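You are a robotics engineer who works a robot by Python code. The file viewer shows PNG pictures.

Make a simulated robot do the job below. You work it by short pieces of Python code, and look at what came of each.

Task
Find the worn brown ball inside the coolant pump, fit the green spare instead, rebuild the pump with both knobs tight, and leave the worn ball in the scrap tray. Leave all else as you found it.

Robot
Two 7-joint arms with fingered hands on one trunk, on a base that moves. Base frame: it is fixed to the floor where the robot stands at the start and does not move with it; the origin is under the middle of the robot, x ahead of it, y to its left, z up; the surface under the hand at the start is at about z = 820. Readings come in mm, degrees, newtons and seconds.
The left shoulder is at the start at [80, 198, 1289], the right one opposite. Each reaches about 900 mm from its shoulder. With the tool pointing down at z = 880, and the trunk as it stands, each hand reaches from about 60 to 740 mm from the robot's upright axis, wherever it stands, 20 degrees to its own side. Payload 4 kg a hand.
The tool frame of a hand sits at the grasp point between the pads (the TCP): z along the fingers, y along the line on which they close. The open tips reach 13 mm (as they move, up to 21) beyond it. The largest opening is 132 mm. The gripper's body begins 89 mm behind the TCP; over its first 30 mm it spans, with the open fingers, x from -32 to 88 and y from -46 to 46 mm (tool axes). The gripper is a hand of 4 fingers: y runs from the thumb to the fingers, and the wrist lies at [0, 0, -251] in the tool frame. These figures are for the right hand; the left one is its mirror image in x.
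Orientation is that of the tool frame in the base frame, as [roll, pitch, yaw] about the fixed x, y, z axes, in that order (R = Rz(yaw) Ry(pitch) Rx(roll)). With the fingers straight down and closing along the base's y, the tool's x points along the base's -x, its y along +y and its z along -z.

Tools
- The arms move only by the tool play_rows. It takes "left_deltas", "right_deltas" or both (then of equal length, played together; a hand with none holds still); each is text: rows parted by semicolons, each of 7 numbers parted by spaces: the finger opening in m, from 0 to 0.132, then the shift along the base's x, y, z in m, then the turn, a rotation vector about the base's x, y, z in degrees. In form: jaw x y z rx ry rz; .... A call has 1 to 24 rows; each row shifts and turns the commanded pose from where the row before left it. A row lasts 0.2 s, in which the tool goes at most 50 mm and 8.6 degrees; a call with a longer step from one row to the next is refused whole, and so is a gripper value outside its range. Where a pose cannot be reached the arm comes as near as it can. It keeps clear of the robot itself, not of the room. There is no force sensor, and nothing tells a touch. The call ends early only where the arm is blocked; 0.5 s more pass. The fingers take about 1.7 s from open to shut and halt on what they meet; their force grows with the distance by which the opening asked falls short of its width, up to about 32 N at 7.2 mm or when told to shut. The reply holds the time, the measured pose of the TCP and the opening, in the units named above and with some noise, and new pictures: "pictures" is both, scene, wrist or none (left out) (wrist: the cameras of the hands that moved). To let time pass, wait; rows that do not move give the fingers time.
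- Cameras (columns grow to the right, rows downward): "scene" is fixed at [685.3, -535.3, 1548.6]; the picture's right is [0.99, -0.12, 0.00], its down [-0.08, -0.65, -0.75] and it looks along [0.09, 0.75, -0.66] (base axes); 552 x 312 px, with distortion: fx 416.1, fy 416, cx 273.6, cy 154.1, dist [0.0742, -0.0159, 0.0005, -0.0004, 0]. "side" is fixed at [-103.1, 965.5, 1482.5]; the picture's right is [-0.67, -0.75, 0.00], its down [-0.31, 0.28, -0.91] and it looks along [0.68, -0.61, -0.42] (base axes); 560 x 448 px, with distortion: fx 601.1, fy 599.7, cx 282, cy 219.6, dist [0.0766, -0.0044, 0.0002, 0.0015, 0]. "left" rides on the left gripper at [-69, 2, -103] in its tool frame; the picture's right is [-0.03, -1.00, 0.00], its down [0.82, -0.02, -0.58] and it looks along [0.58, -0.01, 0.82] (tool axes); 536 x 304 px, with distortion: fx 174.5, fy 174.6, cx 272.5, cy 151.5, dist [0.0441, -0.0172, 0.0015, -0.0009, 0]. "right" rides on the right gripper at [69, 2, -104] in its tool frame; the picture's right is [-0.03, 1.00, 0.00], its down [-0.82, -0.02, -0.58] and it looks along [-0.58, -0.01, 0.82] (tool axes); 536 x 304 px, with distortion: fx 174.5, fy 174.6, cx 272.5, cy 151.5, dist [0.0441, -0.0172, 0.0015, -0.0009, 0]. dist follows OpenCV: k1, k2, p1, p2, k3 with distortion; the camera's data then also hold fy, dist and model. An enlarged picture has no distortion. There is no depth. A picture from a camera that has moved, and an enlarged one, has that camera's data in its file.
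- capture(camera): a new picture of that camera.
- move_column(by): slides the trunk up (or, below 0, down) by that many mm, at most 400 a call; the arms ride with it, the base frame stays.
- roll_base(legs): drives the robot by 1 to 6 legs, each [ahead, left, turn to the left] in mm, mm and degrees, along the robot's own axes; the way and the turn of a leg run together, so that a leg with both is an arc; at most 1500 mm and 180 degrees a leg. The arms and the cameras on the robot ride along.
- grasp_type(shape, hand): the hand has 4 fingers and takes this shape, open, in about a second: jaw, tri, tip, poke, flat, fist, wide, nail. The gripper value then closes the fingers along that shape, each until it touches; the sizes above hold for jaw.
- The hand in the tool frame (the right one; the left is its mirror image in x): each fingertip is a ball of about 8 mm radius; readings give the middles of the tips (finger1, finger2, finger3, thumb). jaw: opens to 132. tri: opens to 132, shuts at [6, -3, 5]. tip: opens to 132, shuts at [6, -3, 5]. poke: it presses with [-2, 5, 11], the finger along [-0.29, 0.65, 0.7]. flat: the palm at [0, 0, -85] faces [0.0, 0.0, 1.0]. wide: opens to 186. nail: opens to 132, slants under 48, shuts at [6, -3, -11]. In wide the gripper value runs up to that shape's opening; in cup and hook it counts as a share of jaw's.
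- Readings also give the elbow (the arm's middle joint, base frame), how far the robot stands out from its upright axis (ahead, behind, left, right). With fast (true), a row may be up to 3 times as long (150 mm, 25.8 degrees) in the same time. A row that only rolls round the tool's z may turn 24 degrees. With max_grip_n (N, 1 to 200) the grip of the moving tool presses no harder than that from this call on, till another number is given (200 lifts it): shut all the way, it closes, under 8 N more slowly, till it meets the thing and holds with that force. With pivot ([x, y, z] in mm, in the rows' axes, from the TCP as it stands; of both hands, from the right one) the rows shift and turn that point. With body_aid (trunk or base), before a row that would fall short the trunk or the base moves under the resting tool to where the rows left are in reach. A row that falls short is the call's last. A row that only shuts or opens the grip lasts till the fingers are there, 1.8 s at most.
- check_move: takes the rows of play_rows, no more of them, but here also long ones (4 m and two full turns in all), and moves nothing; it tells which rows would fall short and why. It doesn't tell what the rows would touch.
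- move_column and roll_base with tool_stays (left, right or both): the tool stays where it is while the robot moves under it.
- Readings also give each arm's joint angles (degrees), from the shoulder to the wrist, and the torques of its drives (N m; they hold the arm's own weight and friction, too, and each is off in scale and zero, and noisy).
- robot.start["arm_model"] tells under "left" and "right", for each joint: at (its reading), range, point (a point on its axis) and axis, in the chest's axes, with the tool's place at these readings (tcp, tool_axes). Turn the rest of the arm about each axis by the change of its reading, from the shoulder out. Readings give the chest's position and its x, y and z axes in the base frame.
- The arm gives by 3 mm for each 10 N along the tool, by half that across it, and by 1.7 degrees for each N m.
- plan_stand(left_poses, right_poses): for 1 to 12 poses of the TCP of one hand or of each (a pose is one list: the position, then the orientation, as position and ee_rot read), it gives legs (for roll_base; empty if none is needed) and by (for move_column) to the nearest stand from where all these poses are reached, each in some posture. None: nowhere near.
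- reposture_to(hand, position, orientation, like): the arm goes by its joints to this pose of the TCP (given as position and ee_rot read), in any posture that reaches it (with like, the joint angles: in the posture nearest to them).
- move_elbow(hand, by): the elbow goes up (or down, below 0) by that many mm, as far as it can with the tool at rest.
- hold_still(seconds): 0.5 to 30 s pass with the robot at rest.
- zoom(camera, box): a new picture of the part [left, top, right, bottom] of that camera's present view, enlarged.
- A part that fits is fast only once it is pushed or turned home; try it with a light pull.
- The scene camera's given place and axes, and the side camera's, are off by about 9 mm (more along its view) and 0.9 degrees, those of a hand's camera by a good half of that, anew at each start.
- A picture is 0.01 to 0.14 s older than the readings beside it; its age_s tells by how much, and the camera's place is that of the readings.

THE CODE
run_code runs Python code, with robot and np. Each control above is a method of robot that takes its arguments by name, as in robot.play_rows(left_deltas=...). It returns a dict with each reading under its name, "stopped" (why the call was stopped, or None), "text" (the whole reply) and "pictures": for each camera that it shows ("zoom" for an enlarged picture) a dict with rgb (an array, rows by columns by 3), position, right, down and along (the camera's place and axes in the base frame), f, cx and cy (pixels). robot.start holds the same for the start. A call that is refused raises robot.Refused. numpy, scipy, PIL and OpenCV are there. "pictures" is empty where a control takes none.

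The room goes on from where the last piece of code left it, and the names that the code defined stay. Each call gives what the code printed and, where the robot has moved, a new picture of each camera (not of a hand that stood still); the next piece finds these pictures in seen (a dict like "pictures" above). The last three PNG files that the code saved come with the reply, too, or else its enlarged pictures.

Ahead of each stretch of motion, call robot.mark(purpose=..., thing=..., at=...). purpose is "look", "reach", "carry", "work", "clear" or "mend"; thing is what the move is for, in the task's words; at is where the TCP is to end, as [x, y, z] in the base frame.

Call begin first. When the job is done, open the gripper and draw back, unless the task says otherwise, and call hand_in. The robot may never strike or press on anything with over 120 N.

Request:
begin()

```text
The code runs in /workdir/runs/start0.
time: 0.0
left_position: [558.8, 299.8, 1091.9]
left_ee_rot: [-180.0, 0.1, -179.9]
left_opening: 131.7
left_shape: jaw
left_fingertips: [[-18.3, 74.8, 4.3], [19.2, 74.4, 5.3], [18.3, -73.6, 5.2], [-18.1, -73.7, 4.7]]
left_joint angles: [12.2, 21.8, 93.5, 2.0, 109.4, 160.1, -172.7]
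left_joint torques: [0.81, 13.75, 11.1, 5.48, 0.1, 0.0, -0.15]
left_elbow: [275.7, 239.2, 1239.2]
right_position: [633.2, -98.5, 986.7]
right_ee_rot: [180.0, 0.0, 179.9]
right_opening: 131.9
right_shape: jaw
right_fingertips: [[18.2, 74.5, 4.6], [-18.1, 74.0, 4.8], [-18.0, -74.3, 5.1], [18.1, -73.8, 5.8]]
right_joint angles: [-10.1, 37.7, 30.5, 49.9, 106.0, 163.6, 26.1]
right_joint torques: [-0.17, 16.99, 11.91, 6.02, -0.02, -0.04, 0.03]
right_elbow: [348.5, -148.8, 1129.6]
trunk travel left (down, up): [-699.0, 141.0]
robot x, y, heading: [0.9, -4.4, 0.2]
stands out: [693.0, 275.0, 384.0, 276.0]
chest position: [5.1, 1.6, 1289.7]
chest axes: [[1.0, 0.0, -0.0033], [0.0, 1.0, -0.0006], [0.0033, 0.0006, 1.0]]
at 0 s; pictures: scene, right, left, side
```

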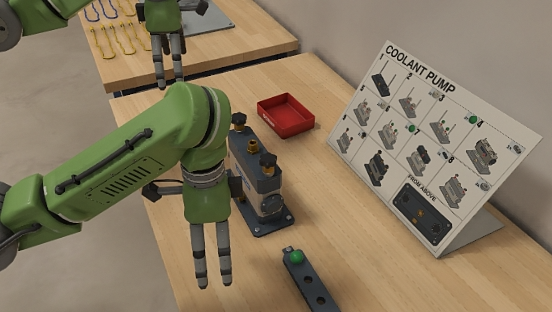

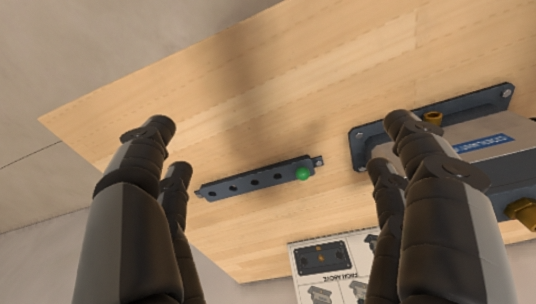

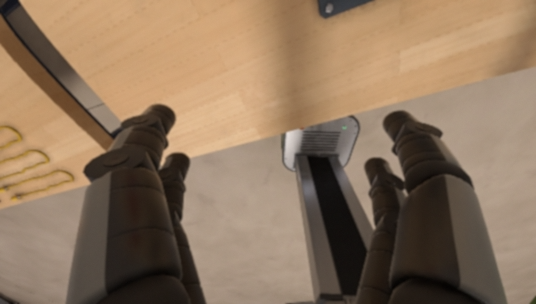

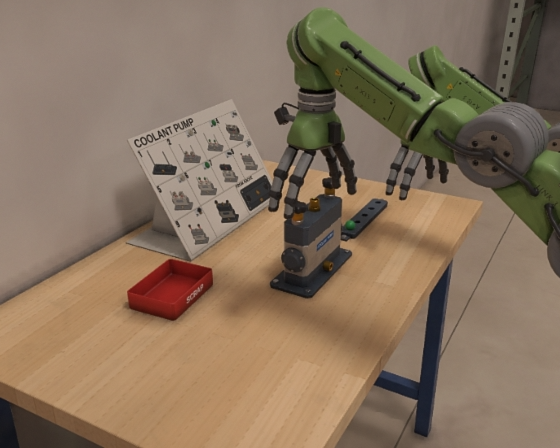

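```python
from PIL import Image
import json
print({k:v for k,v in robot.start.items() if k not in ('pictures','text')})
def Z(cam,box,name):
    r=robot.zoom(camera=cam,box=box)
    p=r['pictures']['zoom']
    Image.fromarray(p['rgb']).save(name+'.png')
    print(name,p['rgb'].shape,{k:v for k,v in p.items() if k!='rgb'})
    return p
z1=Z('scene',[320,30,552,270],'z1')
z2=Z('side',[120,90,290,260],'z2')
z3=Z('side',[250,170,400,310],'z3')
```

```text
{'stopped': None, 'time': 0.0, 'left_position': [558.8, 299.8, 1091.9], 'left_ee_rot': [-180.0, 0.1, -179.9], 'left_opening': 131.7, 'left_shape': 'jaw', 'left_fingertips': [[-18.3, 74.8, 4.3], [19.2, 74.4, 5.3], [18.3, -73.6, 5.2], [-18.1, -73.7, 4.7]], 'left_joint angles': [12.2, 21.8, 93.5, 2.0, 109.4, 160.1, -172.7], 'left_joint torques': [0.81, 13.75, 11.1, 5.48, 0.1, 0.0, -0.15], 'left_elbow': [275.7, 239.2, 1239.2], 'right_position': [633.2, -98.5, 986.7], 'right_ee_rot': [180.0, 0.0, 179.9], 'right_opening': 131.9, 'right_shape': 'jaw', 'right_fingertips': [[18.2, 74.5, 4.6], [-18.1, 74.0, 4.8], [-18.0, -74.3, 5.1], [18.1, -73.8, 5.8]], 'right_joint angles': [-10.1, 37.7, 30.5, 49.9, 106.0, 163.6, 26.1], 'right_joint torques': [-0.17, 16.99, 11.91, 6.02, -0.02, -0.04, 0.03], 'right_elbow': [348.5, -148.8, 1129.6], 'trunk travel left (down, up)': [-699.0, 141.0], 'robot x, y, heading': [0.9, -4.4, 0.2], 'stands out': [693.0, 275.0, 384.0, 276.0], 'chest position': [5.1, 1.6, 1289.7], 'chest axes': [[1.0, 0.0, -0.0033], [0.0, 1.0, -0.0006], [0.0033, 0.0006, 1.0]], 'arm_model': {'left': {'at': [12.19, 21.75, 93.51, 2.05, 109.42, 160.09, -172.68], 'range': [[-107.0, 107.0], [-66.0, 124.0], [-26.0, 95.0], [2.0, 147.0], [-164.0, 164.0], [-164.0, 164.0], [-172.0, 172.0]], 'point': [[75.4, 196.7, 100.6], [75.8, 196.7, 0.5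], [137.1, 210.0, -155.3], [270.2, 238.8, -50.6], [371.1, 260.6, -37.4], [551.0, 299.4, 58.4], [551.5, 299.5, -11.6]], 'axis': [[-0.0033, -0.0006, 1.0], [0.2112, -0.9774, 0.0001], [0.2112, -0.9774, 0.0001], [0.2112, -0.9774, 0.0001], [-0.867, -0.1874, -0.4617], [-0.863, 0.1081, 0.4935], [-0.0078, -0.0003, 1.0]], 'slides': [False, False, False, False, False, False, False], 'tcp': [553.0, 299.5, -193.0], 'tool_axes': [[-1.0, -0.0025, -0.0078], [-0.0025, 1.0, 0.0003], [0.0078, 0.0003, -1.0]]}, 'right': {'at': [-10.09, 37.74, 30.53, 49.87, 106.04, 163.61, 26.15], 'range': [[-107.0, 107.0], [-66.0, 124.0], [-26.0, 95.0], [2.0, 147.0], [-164.0, 164.0], [-164.0, 164.0], [-172.0, 172.0]], 'point': [[75.4, -198.4, 100.3], [75.8, -198.3, 0.3], [177.4, -180.2, -132.2], [344.2, -150.5, -160.3], [445.7, -132.5, -145.7], [625.5, -100.5, -47.3], [625.9, -100.4, -117.3]], 'axis': [[0.0033, 0.0006, -1.0], [0.1752, -0.9845, 0.0], [0.1752, -0.9845, 0.0], [0.1752, -0.9845, 0.0], [0.8666, 0.1542, 0.4746], [0.7803, 0.382, -0.4952], [0.006, 0.0008, -1.0]], 'slides': [False, False, False, False, False, False, False], 'tcp': [627.0, -100.3, -298.6], 'tool_axes': [[-1.0, 0.0001, -0.006], [0.0001, 1.0, 0.0008], [0.006, 0.0008, -1.0]]}}}
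z1 (315, 552, 3) {'position': array([ 685.3, -535.3, 1548.6]), 'right': array([ 0.9933, -0.1159,  0.    ]), 'down': array([-0.0762, -0.6533, -0.7533]), 'along': array([ 0.0873,  0.7482, -0.6577]), 'f': 548.9, 'cx': 187.2, 'cy': 162.5, 'age_s': 0.03}
z2 (445, 560, 3) {'position': array([-103.1,  965.5, 1482.5]), 'right': array([-0.6661, -0.7459,  0.    ]), 'down': array([-0.3102,  0.277 , -0.9094]), 'along': array([ 0.6783, -0.6057, -0.4159]), 'f': 1575.8, 'cx': 480.8, 'cy': 339.2, 'age_s': 0.023}
z3 (445, 560, 3) {'position': array([-103.1,  965.5, 1482.5]), 'right': array([-0.6661, -0.7459,  0.    ]), 'down': array([-0.3102,  0.277 , -0.9094]), 'along': array([ 0.6783, -0.6057, -0.4159]), 'f': 1911.3, 'cx': 144.0, 'cy': 157.8, 'age_s': 0.023}
at 0 s; pictures: z1.png, z2.png, z3.png
```

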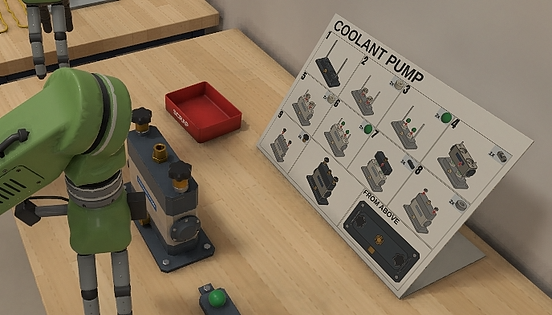

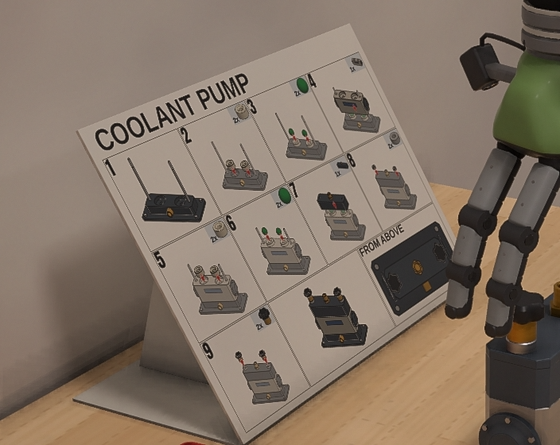

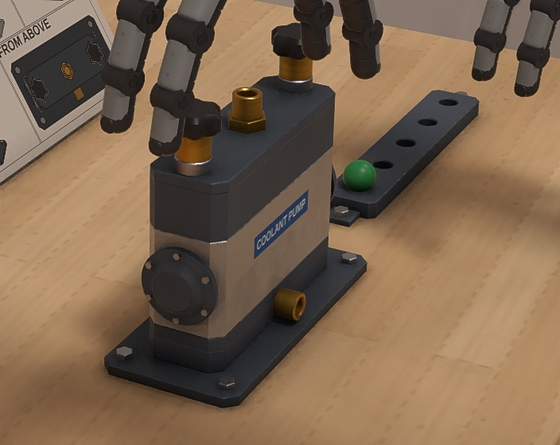

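```python
import cv2
a=Z('scene',[355,48,445,138],'z1')
b=Z('scene',[425,90,530,190],'z2')
c=Z('scene',[328,90,430,195],'z3')
```

```text
z1 (315, 552, 3) {'position': array([ 685.3, -535.3, 1548.6]), 'right': array([ 0.9933, -0.1159,  0.    ]), 'down': array([-0.0762, -0.6533, -0.7533]), 'along': array([ 0.0873,  0.7482, -0.6577]), 'f': 1463.2, 'cx': -164.3, 'cy': 370.7, 'age_s': 0.03}
z2 (315, 552, 3) {'position': array([ 685.3, -535.3, 1548.6]), 'right': array([ 0.9933, -0.1159,  0.    ]), 'down': array([-0.0762, -0.6533, -0.7533]), 'along': array([ 0.0873,  0.7482, -0.6577]), 'f': 1321.8, 'cx': -326.2, 'cy': 201.6, 'age_s': 0.03}
z3 (315, 552, 3) {'position': array([ 685.3, -535.3, 1548.6]), 'right': array([ 0.9933, -0.1159,  0.    ]), 'down': array([-0.0762, -0.6533, -0.7533]), 'along': array([ 0.0873,  0.7482, -0.6577]), 'f': 1248.9, 'cx': -38.0, 'cy': 191.9, 'age_s': 0.03}
at 0 s; pictures: z1.png, z2.png, z3.png
```

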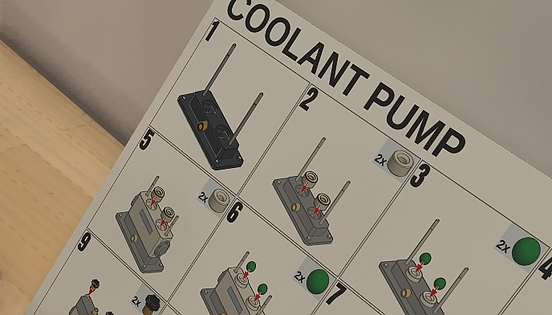

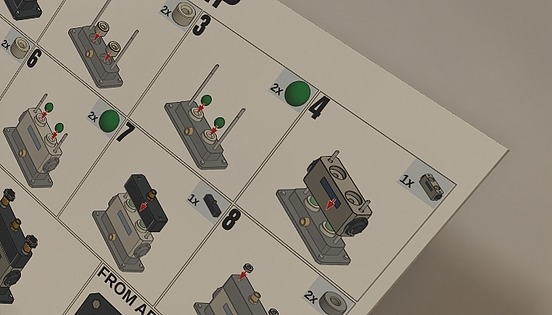

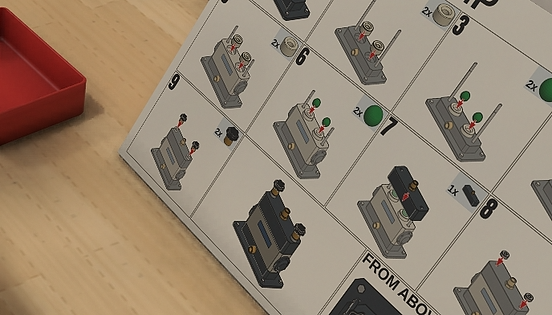

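```python
a=Z('side',[138,122,230,195],'z1')
b=Z('side',[185,100,275,175],'z2')
c=Z('side',[155,168,255,250],'z3')
```

```text
z1 (445, 560, 3) {'position': array([-103.1,  965.5, 1482.5]), 'right': array([-0.6661, -0.7459,  0.    ]), 'down': array([-0.3102,  0.277 , -0.9094]), 'along': array([ 0.6783, -0.6057, -0.4159]), 'f': 3665.2, 'cx': 875.8, 'cy': 595.0, 'age_s': 0.023}
z2 (445, 560, 3) {'position': array([-103.1,  965.5, 1482.5]), 'right': array([-0.6661, -0.7459,  0.    ]), 'down': array([-0.3102,  0.277 , -0.9094]), 'along': array([ 0.6783, -0.6057, -0.4159]), 'f': 3573.8, 'cx': 588.6, 'cy': 710.6, 'age_s': 0.023}
z3 (445, 560, 3) {'position': array([-103.1,  965.5, 1482.5]), 'right': array([-0.6661, -0.7459,  0.    ]), 'down': array([-0.3102,  0.277 , -0.9094]), 'along': array([ 0.6783, -0.6057, -0.4159]), 'f': 3259.2, 'cx': 696.5, 'cy': 280.1, 'age_s': 0.023}
at 0 s; pictures: z1.png, z2.png, z3.png
```

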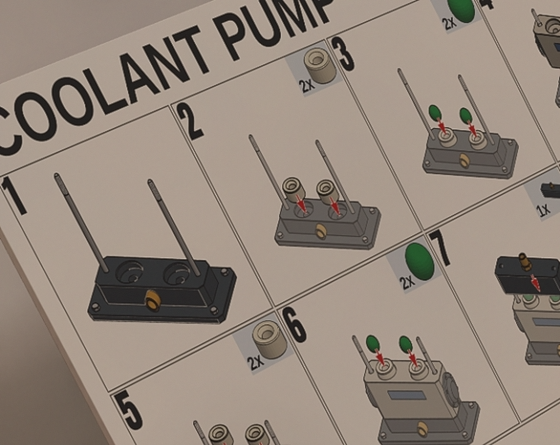

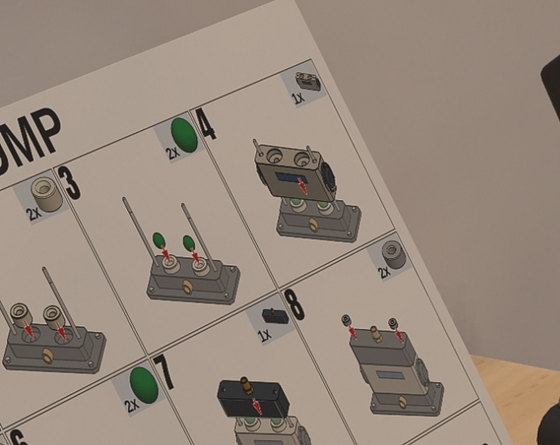

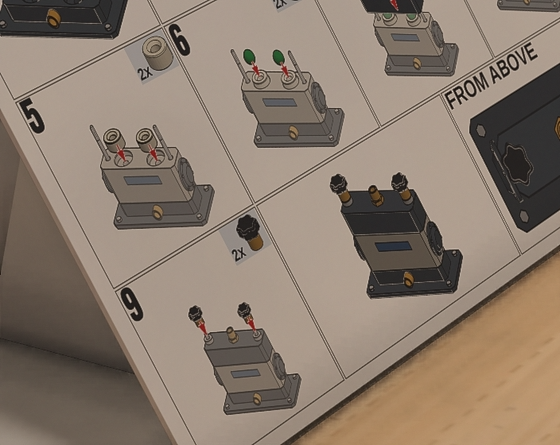

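```python
S1=Z('scene',[215,105,310,245],'z1')
S2=Z('scene',[262,238,352,312],'z2')
S3=Z('side',[265,172,360,252],'z3')
```

```text
z1 (315, 552, 3) {'position': array([ 685.3, -535.3, 1548.6]), 'right': array([ 0.9933, -0.1159,  0.    ]), 'down': array([-0.0762, -0.6533, -0.7533]), 'along': array([ 0.0873,  0.7482, -0.6577]), 'f': 937.0, 'cx': 300.8, 'cy': 110.5, 'age_s': 0.03}
z2 (315, 552, 3) {'position': array([ 685.3, -535.3, 1548.6]), 'right': array([ 0.9933, -0.1159,  0.    ]), 'down': array([-0.0762, -0.6533, -0.7533]), 'along': array([ 0.0873,  0.7482, -0.6577]), 'f': 1797.5, 'cx': 132.5, 'cy': -360.4, 'age_s': 0.03}
z3 (445, 560, 3) {'position': array([-103.1,  965.5, 1482.5]), 'right': array([-0.6661, -0.7459,  0.    ]), 'down': array([-0.3102,  0.277 , -0.9094]), 'along': array([ 0.6783, -0.6057, -0.4159]), 'f': 3338.4, 'cx': 110.9, 'cy': 264.8, 'age_s': 0.023}
at 0 s; pictures: z1.png, z2.png, z3.png
```

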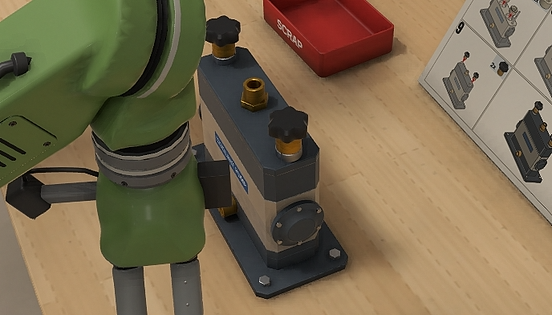

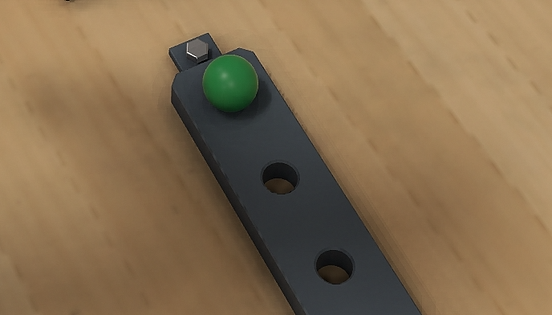

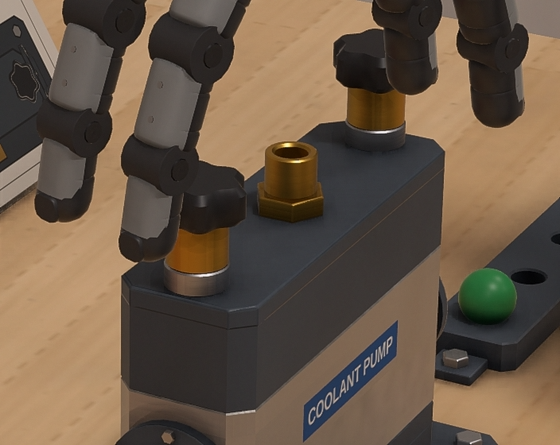

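```python
R1=Z('right',[185,130,335,215],'z1')
R2=Z('right',[336,70,536,250],'z2')
S4=Z('side',[325,185,405,250],'z3')
```

```text
z1 (306, 536, 3) {'position': array([ 564.9,  -98.3, 1088.5]), 'right': array([2.610e-02, 9.997e-01, 9.000e-04]), 'down': array([ 0.8162, -0.0218,  0.5773]), 'along': array([ 0.5773, -0.0143, -0.8164]), 'f': 628.6, 'cx': 311.7, 'cy': 78.4, 'age_s': 0.038}
z2 (306, 536, 3) {'position': array([ 564.9,  -98.3, 1088.5]), 'right': array([2.610e-02, 9.997e-01, 9.000e-04]), 'down': array([ 0.8162, -0.0218,  0.5773]), 'along': array([ 0.5773, -0.0143, -0.8164]), 'f': 296.3, 'cx': -10.2, 'cy': 139.6, 'age_s': 0.038}
z3 (445, 560, 3) {'position': array([-103.1,  965.5, 1482.5]), 'right': array([-0.6661, -0.7459,  0.    ]), 'down': array([-0.3102,  0.277 , -0.9094]), 'along': array([ 0.6783, -0.6057, -0.4159]), 'f': 4113.7, 'cx': -286.2, 'cy': 236.8, 'age_s': 0.023}
at 0 s; pictures: z1.png, z2.png, z3.png
```

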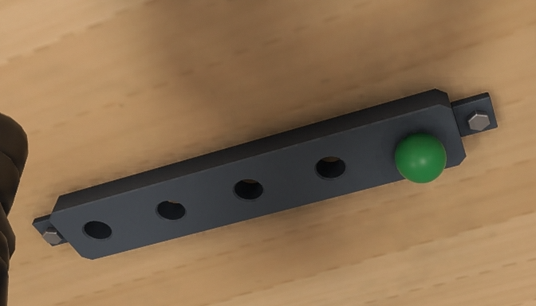

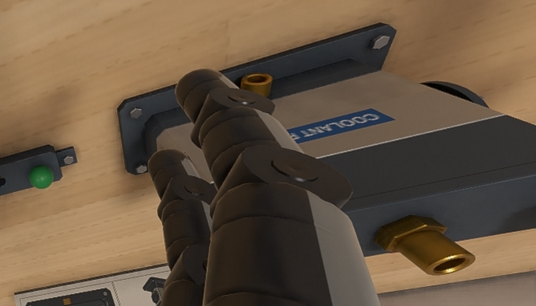

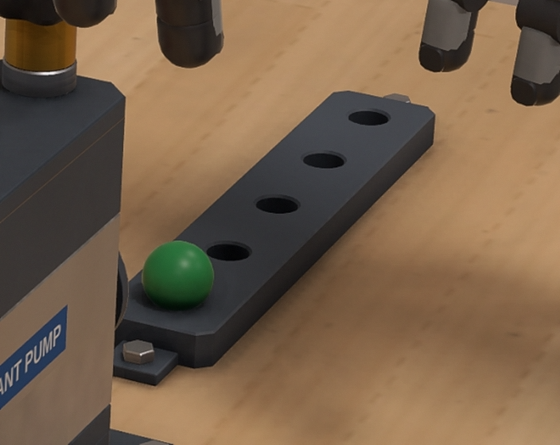

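```python
np.set_printoptions(precision=1,suppress=True,linewidth=160)
from scipy.spatial.transform import Rotation as Rot
def ray(p,u,v):
    x=(u-p['cx'])/p['f']; y=(v-p['cy'])/p.get('fy',p['f'])
    if 'dist' in p and p['dist'] is not None:
        K=np.array([[p['f'],0,p['cx']],[0,p.get('fy',p['f']),p['cy']],[0,0,1.]])
        x,y=cv2.undistortPoints(np.array([[[u,v]]],float),K,np.array(p['dist'],float))[0,0]
    d=np.array(p['along'])+x*np.array(p['right'])+y*np.array(p['down'])
    return np.array(p['position'],float),d/np.linalg.norm(d)
def tri(*obs):
    A=np.zeros((3,3));b=np.zeros(3);rs=[]
    for p,u,v in obs:
        o,d=ray(p,u,v);M=np.eye(3)-np.outer(d,d);A+=M;b+=M@o;rs.append((o,M))
    X=np.linalg.solve(A,b)
    return X,[round(float(np.linalg.norm(M@(X-o))),1) for o,M in rs]
def onz(p,u,v,z):
    o,d=ray(p,u,v);return o+d*(z-o[2])/d[2]
def proj(p,X):
    X=np.atleast_2d(np.array(X,float))-np.array(p['position'])
    c=np.stack([X@np.array(p['right']),X@np.array(p['down']),X@np.array(p['along'])],1)
    K=np.array([[p['f'],0,p['cx']],[0,p.get('fy',p['f']),p['cy']],[0,0,1.]])
    d=np.array(p['dist'],float) if p.get('dist') is not None else np.zeros(5)
    return cv2.projectPoints(c,np.zeros(3),np.zeros(3),K,d)[0][:,0,:].squeeze()
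print({k:v for k,v in robot.start['pictures']['right'].items() if k!='rgb'})
print('ball',tri((S2,230.5,83),(S4,178,275),(R1,420.5,158)))
print('ball',tri((S2,230.5,83),(S4,178,275)),tri((S2,230.5,83),(R1,420.5,158)),tri((S4,178,275),(R1,420.5,158)))
print('h1',tri((S2,280,178),(S4,228,251),(R1,330.5,167.5)))
print('h2',tri((S2,334.5,266.5),(S4,278,205),(R1,248.5,189)))
print('h3',tri((S4,323.5,160),(R1,171,210.5)))
print('h4',tri((S4,369,118),(R1,97.5,229.5)))
print('outlet top',tri((S1,254,85),(S3,291,151),(R2,452,264)))
print('knob near',tri((S1,288,121),(S3,372,42)))
print('knob far',tri((S1,221,26),(S3,198,177)))
print('bolt R front',tri((S1,264.5,280),(z3,349,257),(R2,136,112)) if False else '')
print('bolt R front',tri((S1,264.5,280),(R2,136,112)))
print('bolt R back',tri((S1,335,253),(R2,141,169)))
print('rack bolt',tri((S2,197,48),(S4,138,349),(R1,478,121)))
```

```text
{'position': array([ 564.9,  -98.3, 1088.5]), 'right': array([0., 1., 0.]), 'down': array([ 0.8, -0. ,  0.6]), 'along': array([ 0.6, -0. , -0.8]), 'f': 174.5, 'cx': 272.5, 'cy': 151.5, 'fy': 174.6, 'dist': array([ 0., -0.,  0., -0.,  0.]), 'model': 'radial', 'age_s': 0.038}
ball (array([785.8, -51.8, 851.5]), [3.1, 2.6, 3.9])
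ball (array([787.3, -55.2, 852.2]), [0.9, 0.9]) (array([788.6, -48.4, 844.1]), [1.7, 1.7]) (array([781.7, -48.9, 855.4]), [1.4, 1.4])
h1 (array([801.5, -97.3, 841.1]), [2.7, 3.0, 3.9])
h2 (array([ 817.1, -142.8,  840.9]), [2.3, 3.1, 3.9])
h3 (array([ 826.9, -183. ,  846.2]), [2.2, 2.2])
h4 (array([ 841.2, -227.2,  846.7]), [2.4, 2.4])
outlet top (array([718.2, 139.9, 996.7]), [4.6, 1.5, 4.3])
knob near (array([ 746.5,   65.2, 1012.9]), [3.3, 3.3])
knob far (array([ 695.3,  208.9, 1013. ]), [1.8, 1.8])
bolt R front 
bolt R front (array([717.9,  43.9, 827.1]), [2.2, 2.2])
bolt R back (array([789.8,  65.6, 832.4]), [2.4, 2.4])
rack bolt (array([774.9, -20.3, 836.4]), [2.9, 2.3, 3.6])
at 0 s; pictures: none, as the robot has not moved
```

```python
np.set_printoptions(precision=2,suppress=True,linewidth=160)
P0=robot.start['pictures']
sc,sd,rc,lc=P0['scene'],P0['side'],P0['right'],P0['left']
th=np.radians(19.3)
U=np.array([np.cos(th),np.sin(th),0]);V=np.array([-np.sin(th),np.cos(th),0])
def uv(X): return np.array([X@U,X@V,X[2]])
for n,p,pts in [('sc edge',sc,[(110,100),(143,197),(180,308),(290,55)]),('sd edge',sd,[(482,203),(420,305),(340,440),(0,372),(268,162)]),('rc edge',rc,[(39,119),(280,2),(240,283)]),('lc edge',lc,[(190,158),(530,68)]),
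   ('card sc',sc,[(327,143),(437,258),(505,225)]),('card sd',sd,[(128,242),(195,262)])]:
    for q in pts:
        X=onz(p,*q,820);print(n,q,X,uv(X))
T1=Z('scene',[245,82,330,148],'z1')
T2=Z('side',[120,250,222,325],'z2')
K=Z('scene',[244,132,292,182],'z3')
```

```text
sc edge (110, 100) [310.27 604.28 820.  ] [492.55 467.78 820.  ]
sc edge (143, 197) [457.52 176.21 820.  ] [490.04  15.09 820.  ]
sc edge (180, 308) [ 559.6  -116.92  820.  ] [ 489.51 -295.31  820.  ]
sc edge (290, 55) [904.97 831.85 820.  ] [1129.06  486.    820.  ]
sd edge (482, 203) [ 688.87 -490.32  820.  ] [ 488.1  -690.44  820.  ]
sd edge (420, 305) [483.87  69.41 820.  ] [479.62 -94.42 820.  ]
sd edge (340, 440) [342.59 454.21 820.  ] [473.46 315.45 820.  ]
sd edge (0, 372) [832.88 766.42 820.  ] [1039.38  448.07  820.  ]
sd edge (268, 162) [1355.71 -274.22  820.  ] [1188.89 -706.89  820.  ]
rc edge (39, 119) [ 679.22 -479.61  820.  ] [ 482.53 -677.15  820.  ]
rc edge (280, 2) [542.71 -88.65 820.  ] [ 482.91 -263.04  820.  ]
rc edge (240, 283) [1369.13 -243.61  820.  ] [1211.67 -682.44  820.  ]
lc edge (190, 158) [336.86 515.91 820.  ] [488.45 375.58 820.  ]
lc edge (530, 68) [ 580.24 -204.47  820.  ] [ 480.05 -384.76  820.  ]
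card sc (327, 143) [932.89 322.59 820.  ] [987.08  -3.87 820.  ]
card sc (437, 258) [1076.82  -66.32  820.  ] [ 994.38 -418.49  820.  ]
card sc (505, 225) [1257.6     0.82  820.  ] [1187.19 -414.88  820.  ]
card sd (128, 242) [1129.58  368.79  820.  ] [1187.99  -25.28  820.  ]
card sd (195, 262) [935.57 305.43 820.  ] [983.94 -20.95 820.  ]
z1 (315, 552, 3) {'position': array([ 685.3, -535.3, 1548.6]), 'right': array([ 0.99, -0.12,  0.  ]), 'down': array([-0.08, -0.65, -0.75]), 'along': array([ 0.09,  0.75, -0.66]), 'f': 1986.0, 'cx': 209.7, 'cy': 343.5, 'age_s': 0.03}
z2 (445, 560, 3) {'position': array([-103.1,  965.5, 1482.5]), 'right': array([-0.67, -0.75,  0.  ]), 'down': array([-0.31,  0.28, -0.91]), 'along': array([ 0.68, -0.61, -0.42]), 'f': 3319.2, 'cx': 890.6, 'cy': -151.8, 'age_s': 0.023}
z3 (315, 552, 3) {'position': array([ 685.3, -535.3, 1548.6]), 'right': array([ 0.99, -0.12,  0.  ]), 'down': array([-0.08, -0.65, -0.75]), 'along': array([ 0.09,  0.75, -0.66]), 'f': 2618.2, 'cx': 311.0, 'cy': 138.9, 'age_s': 0.03}
at 0 s; pictures: z1.png, z2.png, z3.png
```

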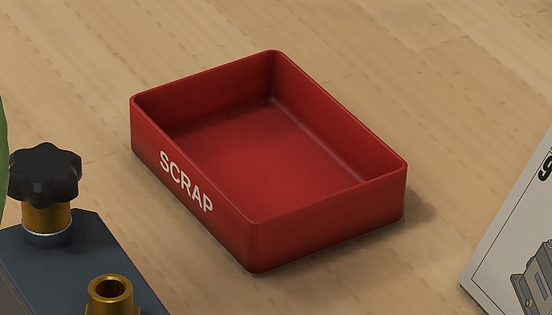

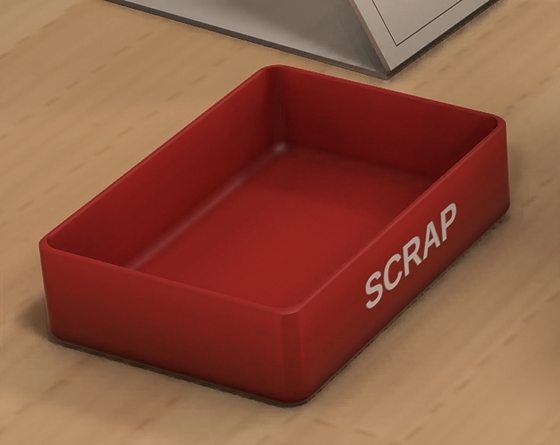

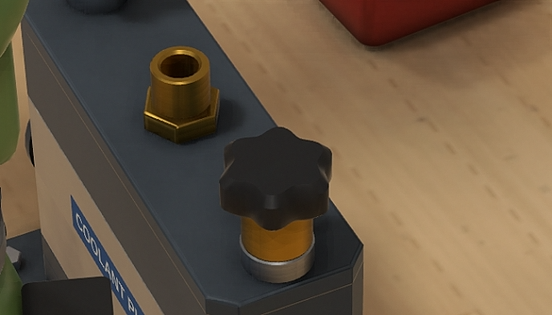

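```python
from scipy.optimize import least_squares
AM=robot.start['arm_model']
def fk(hand,q):
    m=AM[hand];R=np.eye(3);t=np.zeros(3);pts=[]
    for i in range(7):
        a=np.array(m['axis'][i]);a=a/np.linalg.norm(a);p=np.array(m['point'][i])
        pts.append(R@p+t)
        Ri=Rot.from_rotvec(a*np.radians(q[i]-m['at'][i])).as_matrix()
        t=R@(p-Ri@p)+t;R=R@Ri
    return R@np.array(m['tcp'])+t,R@np.array(m['tool_axes']).T,pts
def Rdown(yaw): return Rot.from_euler('xyz',[180,0,yaw],degrees=True).as_matrix()
def ik(hand,p,R,q0):
    rg=np.array(AM[hand]['range'])
    def f(q):
        pp,RR,_=fk(hand,q)
        return np.r_[pp-p,300*Rot.from_matrix(RR@R.T).as_rotvec(),0.002*(q-q0)]
    lo=rg[:,0].copy();hi=rg[:,1].copy();lo[6]=-500;hi[6]=500
    s=least_squares(f,np.clip(q0,lo+.1,hi-.1),bounds=(lo,hi))
    return s.x,np.linalg.norm(s.fun[:6])
for n,o in [('tray',[((T1,275,50),(T2,42,243))]),('tray2',[((T1,407,166),(T2,272,66))]),('tray3',[((T1,254,223),(T2,504,120))]),('tray4',[((T1,131,98),(T2,290,313))])]:
    X,e=tri(*o[0]);print(n,X,uv(X),e)
for ru,rv,dz in [(200,-60,100),(230,-20,100),(230,60,100),(230,60,140),(200,60,60)]:
    print('stand',ru,rv,dz)
    for hand in ['right','left']:
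        for n,(u,v,z) in dict(knobA=(725,-183,1005),knobB=(725,-33,1005),high=(725,-108,1110),spare=(725,-308,850),tray=(850,120,870),tab=(590,-108,850),low=(725,-108,880)).items():
            p=np.array([u-ru-5,v-rv,z-1289.7-dz])
            q,e=ik(hand,p,Rdown(180 if hand=='right' else 0),np.array(AM['right']['at'])*np.array([1,1,1,1,1,1,1]))
            print('  ',hand,n,np.round(q),round(e,1))
im=K['rgb'][100:300,190:370].astype(float)
Image.fromarray(cv2.resize((255*(im/255)**0.5).astype(np.uint8),None,fx=4,fy=4,interpolation=cv2.INTER_CUBIC)).save('z1.png')
```

```text
tray [849.92 516.34 866.18] [972.81 206.41 866.18] [0.9, 0.9]
tray2 [908.8  384.61 866.31] [984.85  62.63 866.31] [0.8, 0.8]
tray3 [813.47 341.98 865.96] [880.79  53.9  865.96] [1.2, 1.2]
tray4 [755.03 474.53 864.95] [869.43 198.31 864.95] [0.4, 0.4]
stand 200 -60 100
   right knobA [-10.   4.  47.  67. 106. 164.  25.] 0.0
   right knobB [-27.  22.  25.  71. 107. 162.  44.] 0.0
   right high [-19.   4.  82.  31. 106. 164.  34.] 0.0
   right spare [  6.  10.  17.  71. 138. 122.  42.] 0.0
   right tray [-34.  67. -12.  19. 158.  78. 101.] 69.9
   right tab [-26.  -8.  17.  95. 133. 131.  69.] 0.0
   right low [-19.  15.  16.  70. 135. 128.  63.] 0.0
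   left knobA [-36.  35.  16.  61. 121. 146.  67.] 0.0
   left knobB [-21.  13.  36.  69. 106. 164.  37.] 0.0
   left high [-29.  17.  67.  34. 106. 164.  45.] 0.0
   left spare [-45.  65. -12.  19. 158.  80. 112.] 35.9
   left tray [ -2.  46.   2.  36. 149. 102.  60.] 0.0
   left tab [-38.   1.  16.  85. 135. 128.  83.] 0.0
   left low [-29.  25.  12.  61. 139. 121.  77.] 0.0
stand 230 -20 100
   right knobA [ -5.  -8.  58.  68. 106. 164.  21.] 0.0
   right knobB [-24.   5.  46.  67. 106. 164.  40.] 0.0
   right high [-15.  -9.  95.  32. 106. 164.  31.] 1.6
   right spare [ 12.   5.  18.  76. 136. 124.  34.] 0.0
   right tray [-32.  66. -12.  19. 157.  82.  99.] 35.1
   right tab [-22. -16.  17. 103. 132. 131.  64.] 0.0
   right low [-15.   7.  18.  80. 131. 133.  56.] 0.0
   left knobA [-41.  36.  15.  61. 122. 146.  73.] 0.0
   left knobB [-27.   9.  41.  68. 106. 164.  43.] 0.0
   left high [-35.  16.  69.  33. 106. 164.  50.] 0.0
   left spare [-50.  65. -12.  19. 158.  79. 117.] 42.5
   left tray [ -6.  35.   8.  48. 144. 110.  60.] 0.0
   left tab [-46.   2.  15.  84. 135. 128.  90.] 0.0
   left low [-35.  24.  13.  62. 138. 122.  83.] 0.0
stand 230 60 100
   right knobA [  6.  -8.  58.  68. 106. 164.   9.] 0.0
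   right knobB [-14.  -4.  55.  67. 106. 164.  30.] 0.0
   right high [ -4. -13.  95.  37. 106. 164.  20.] 10.2
   right spare [ 22.  10.  18.  70. 138. 122.  26.] 0.0
   right tray [-26.  66. -12.  19. 155.  85.  91.] 6.8
   right tab [ -6. -20.  18. 105. 132. 131.  49.] 0.0
   right low [ -4.   4.  20.  82. 130. 134.  44.] 0.0
   left knobA [-47.  54.   5.  42. 136. 126.  93.] 0.0
   left knobB [-35.  25.  21.  71. 109. 161.  54.] 0.0
   left high [-41.  34.  43.  41. 106. 164.  57.] 0.0
   left spare [-54.  66. -12.  19. 159.  74. 123.] 89.0
   left tray [-14.  40.   5.  43. 146. 106.  70.] 0.0
   left tab [-53.  15.  13.  70. 139. 121. 101.] 0.0
   left low [-41.  38.   6.  47. 144. 111.  96.] 0.0
stand 230 60 140
   right knobA [  6.  -1.  38.  80. 110. 160.  13.] 0.0
   right knobB [-14.   4.  31.  82. 107. 162.  32.] 0.0
   right high [ -4. -15.  86.  46. 106. 164.  20.] 0.0
   right spare [ 22.  12.  14.  65. 144. 111.  32.] 0.0
   right tray [-26.  62. -12.  19. 158.  79.  93.] 20.9
   right tab [ -6. -19.  16. 100. 139. 119.  56.] 0.0
   right low [ -4.   4.  17.  78. 137. 123.  52.] 0.0
   left knobA [-47.  55.   2.  37. 142. 115.  99.] 0.0
   left knobB [-35.  24.  17.  70. 122. 146.  67.] 0.0
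   left high [-41.  37.  26.  56. 106. 164.  57.] 0.0
   left spare [-54.  63. -12.  19. 161.  69. 125.] 103.3
   left tray [-14.  46.  -2.  33. 152.  93.  76.] 0.0
   left tab [-53.  16.  10.  64. 145. 110. 107.] 0.0
   left low [-41.  42.   1.  39. 150.  99. 101.] 0.0
stand 200 60 60
   right knobA [  6.  -3.  68.  53. 106. 164.  10.] 0.0
   right knobB [-13.   1.  64.  53. 106. 164.  29.] 0.0
   right high [ -4.   3.  95.  21. 106. 164.  20.] 13.6
   right spare [ 21.  15.  19.  68. 134. 128.  23.] 0.0
   right tray [-24.  70. -12.  19. 154.  89.  88.] 14.7
   right tab [ -6. -15.  22. 104. 123. 144.  38.] 0.0
   right low [ -4.   9.  22.  79. 124. 142.  38.] 0.0
   left knobA [-45.  64.   1.  35. 137. 124.  91.] 0.0
   left knobB [-33.  30.  28.  61. 106. 164.  49.] 0.0
   left high [-39.  45.  40.  34. 106. 164.  55.] 0.0
   left spare [-52.  69. -12.  19. 158.  78. 120.] 90.4
   left tray [-14.  49.   2.  37. 146. 108.  69.] 0.0
   left tab [-50.  18.  14.  71. 134. 129.  93.] 0.0
   left low [-39.  44.   6.  44. 142. 115.  91.] 0.0
at 0 s; pictures: z1.png
```

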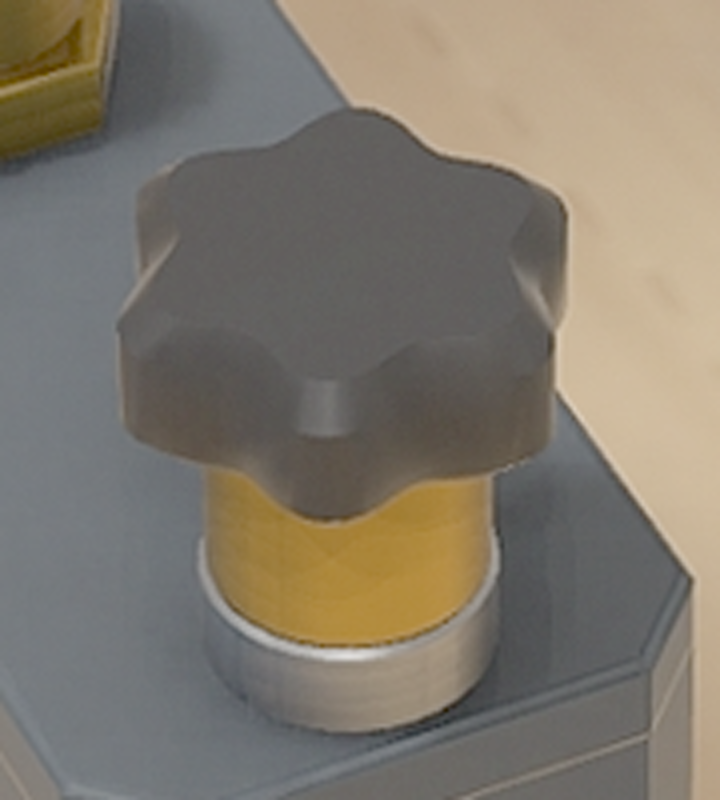

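```python
def W(u,v,z): return u*U+v*V+np.array([0,0,z])
LOG=[]
def show(r):
    for h in ('right','left'):
        if h+'_position' in r:
            print(h,'uv',uv(np.array(r[h+'_position'])),'rot',r[h+'_ee_rot'],'open',r[h+'_opening'],'q',r[h+'_joint angles'],'tq',r[h+'_joint torques'])
    print('t',r['time'],'stopped',r['stopped'],'base',r.get('robot x, y, heading'))
robot.mark(purpose='reach',thing='right knob of the coolant pump',at=[746,65,1005])
r=robot.move_column(by=100);show(r)
pc1=robot.capture(camera='right');
tgt=W(215,-110,0)[:2];t=th
A=np.array([[np.sin(t)/t,-(1-np.cos(t))/t],[(1-np.cos(t))/t,np.sin(t)/t]])
al=np.linalg.solve(A,tgt);print(al)
r=robot.roll_base(legs=[[float(al[0]),float(al[1]),19.3]]);show(r)
print(r['text'])
print(pc1.keys())
```

```text
right uv [ 566.55 -304.04 1085.9 ] rot [-179.9, -0.1, 179.9] open 131.9 q [-10.1, 37.7, 31.2, 49.0, 106.2, 163.4, 26.4] tq [0.02, 16.88, 12.34, 5.96, -0.1, 0.03, -0.01]
left uv [ 628.41   98.33 1192.8 ] rot [-180.0, 0.0, -179.8] open 131.7 q [12.2, 22.3, 93.7, 1.0, 109.9, 159.6, -172.2] tq [0.92, 14.17, 11.24, 5.23, 0.01, 0.07, -0.2]
t 1.8 stopped None base [0.9, -4.4, 0.2]
[231.49 -72.75]
right uv [ 851.07 -207.13 1087.3 ] rot [-179.9, 0.0, -160.4] open 131.9 q [-10.2, 37.4, 31.8, 48.9, 105.9, 163.6, 26.1] tq [0.5, 16.7, 12.21, 6.01, -0.04, -0.07, 0.05]
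left uv [ 774.87  191.88 1193.  ] rot [-179.9, 0.1, -160.2] open 131.7 q [12.3, 22.2, 94.1, 0.8, 109.8, 159.7, -172.3] tq [0.02, 13.88, 11.02, 5.61, 0.19, -0.07, -0.14]
t 4.1 stopped None base [244.6, -34.2, 19.6]
time: 4.1
left_position: [667.9, 437.2, 1193.0]
left_ee_rot: [-179.9, 0.1, -160.2]
left_opening: 131.7
left_shape: jaw
left_fingertips: [[-18.3, 74.8, 4.3], [19.2, 74.4, 5.3], [18.3, -73.6, 5.2], [-18.1, -73.7, 4.7]]
left_joint angles: [12.3, 22.2, 94.1, 0.8, 109.8, 159.7, -172.3]
left_joint torques: [0.02, 13.88, 11.02, 5.61, 0.19, -0.07, -0.14]
left_elbow: [420.2, 284.2, 1341.2]
right_position: [871.7, 85.8, 1087.3]
right_ee_rot: [-179.9, 0.0, -160.4]
right_opening: 131.9
right_shape: jaw
right_fingertips: [[18.2, 74.5, 4.6], [-18.1, 74.0, 4.8], [-18.0, -74.3, 5.1], [18.1, -73.8, 5.8]]
right_joint angles: [-10.2, 37.4, 31.8, 48.9, 105.9, 163.6, 26.1]
right_joint torques: [0.5, 16.7, 12.21, 6.01, -0.04, -0.07, 0.05]
right_elbow: [620.5, -60.4, 1228.5]
trunk travel left (down, up): [-797.0, 43.0]
robot x, y, heading: [244.6, -34.2, 19.6]
stands out: [690.0, 275.0, 385.0, 275.0]
chest position: [244.2, -30.4, 1387.1]
chest axes: [[0.9423, 0.3347, -0.0013], [-0.3347, 0.9423, -0.001], [0.0009, 0.0014, 1.0]]
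dict_keys(['stopped', 'text', 'taken', 'pictures'])
at 4 s; pictures: scene, right, left, side
```

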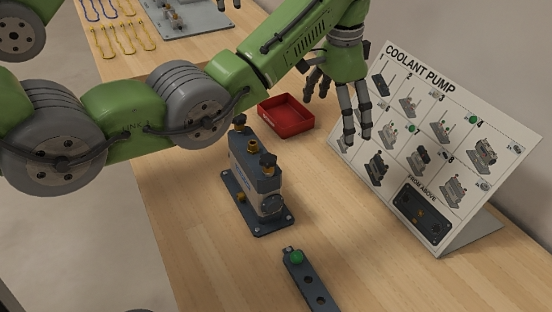

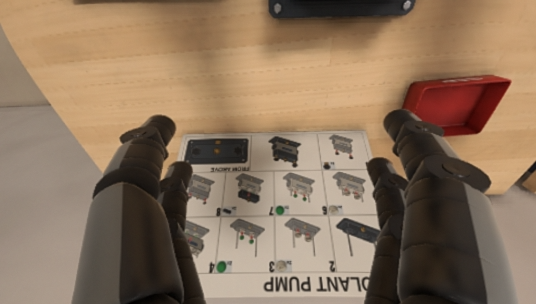

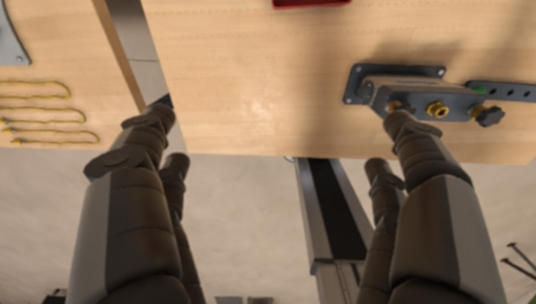

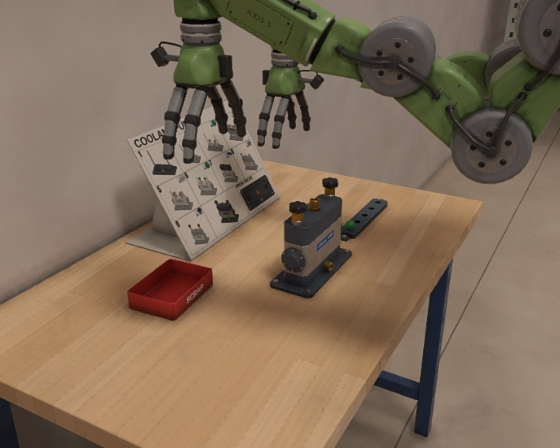

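```python
PIC={}
def Z(cam,box,name,fn=None,gamma=1.0,up=1):
    r=robot.zoom(camera=cam,box=[int(b) for b in box])
    p=r['pictures']['zoom'];p['cam']=cam;p['state']=STATE
    PIC[name]=p
    if fn: save(p['rgb'],fn,gamma,up)
    return p
def save(im,fn,gamma=1.0,up=1):
    im=(255*(im.astype(float)/255)**gamma).astype(np.uint8)
    if up!=1: im=cv2.resize(im,None,fx=up,fy=up,interpolation=cv2.INTER_CUBIC)
    Image.fromarray(im).save(fn+'.png')
STATE=r
Z('scene',[205,110,305,183],'sc_top0','z1',0.7,2)
Z('scene',[208,165,308,242],'sc_bot0','z2',0.7,2)
Z('side',[262,172,360,250],'sd_top0','z3',0.7,2)
```

```text
at 4 s; pictures: z1.png, z2.png, z3.png
```

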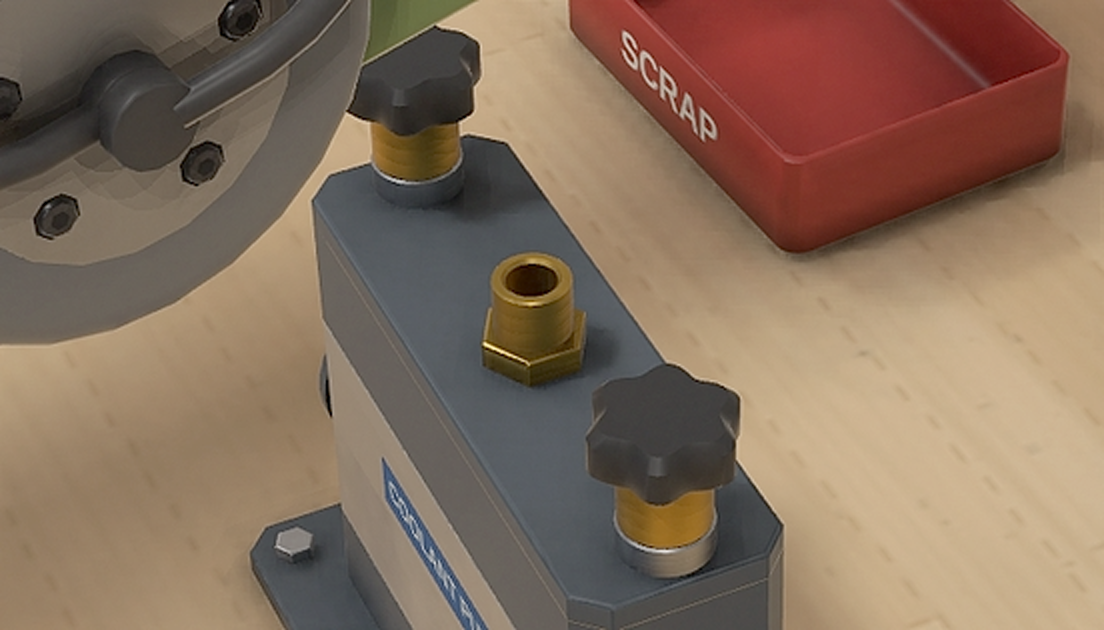

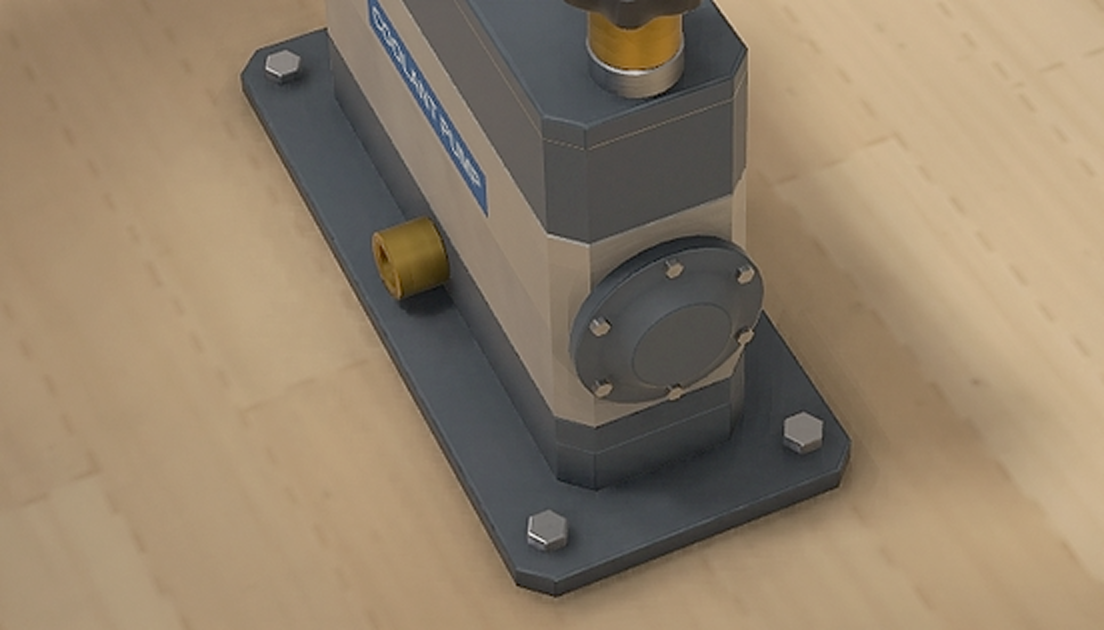

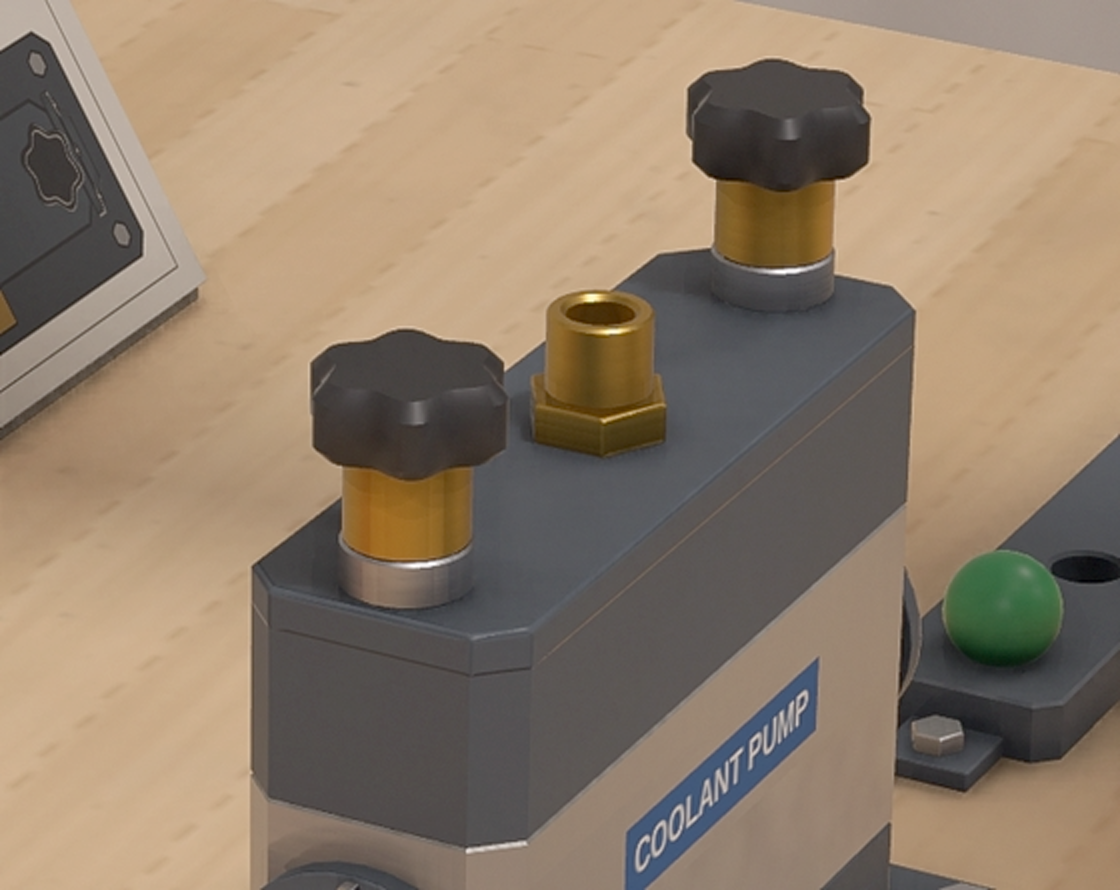

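```python
Z('side',[262,222,360,300],'sd_bot0','z1',0.7,2)
Z('left',[335,50,536,150],'l_0','z2',0.7,2)
Z('right',[260,0,420,60],'r_0','z3',0.7,2)
```

```text
at 4 s; pictures: z1.png, z2.png, z3.png
```

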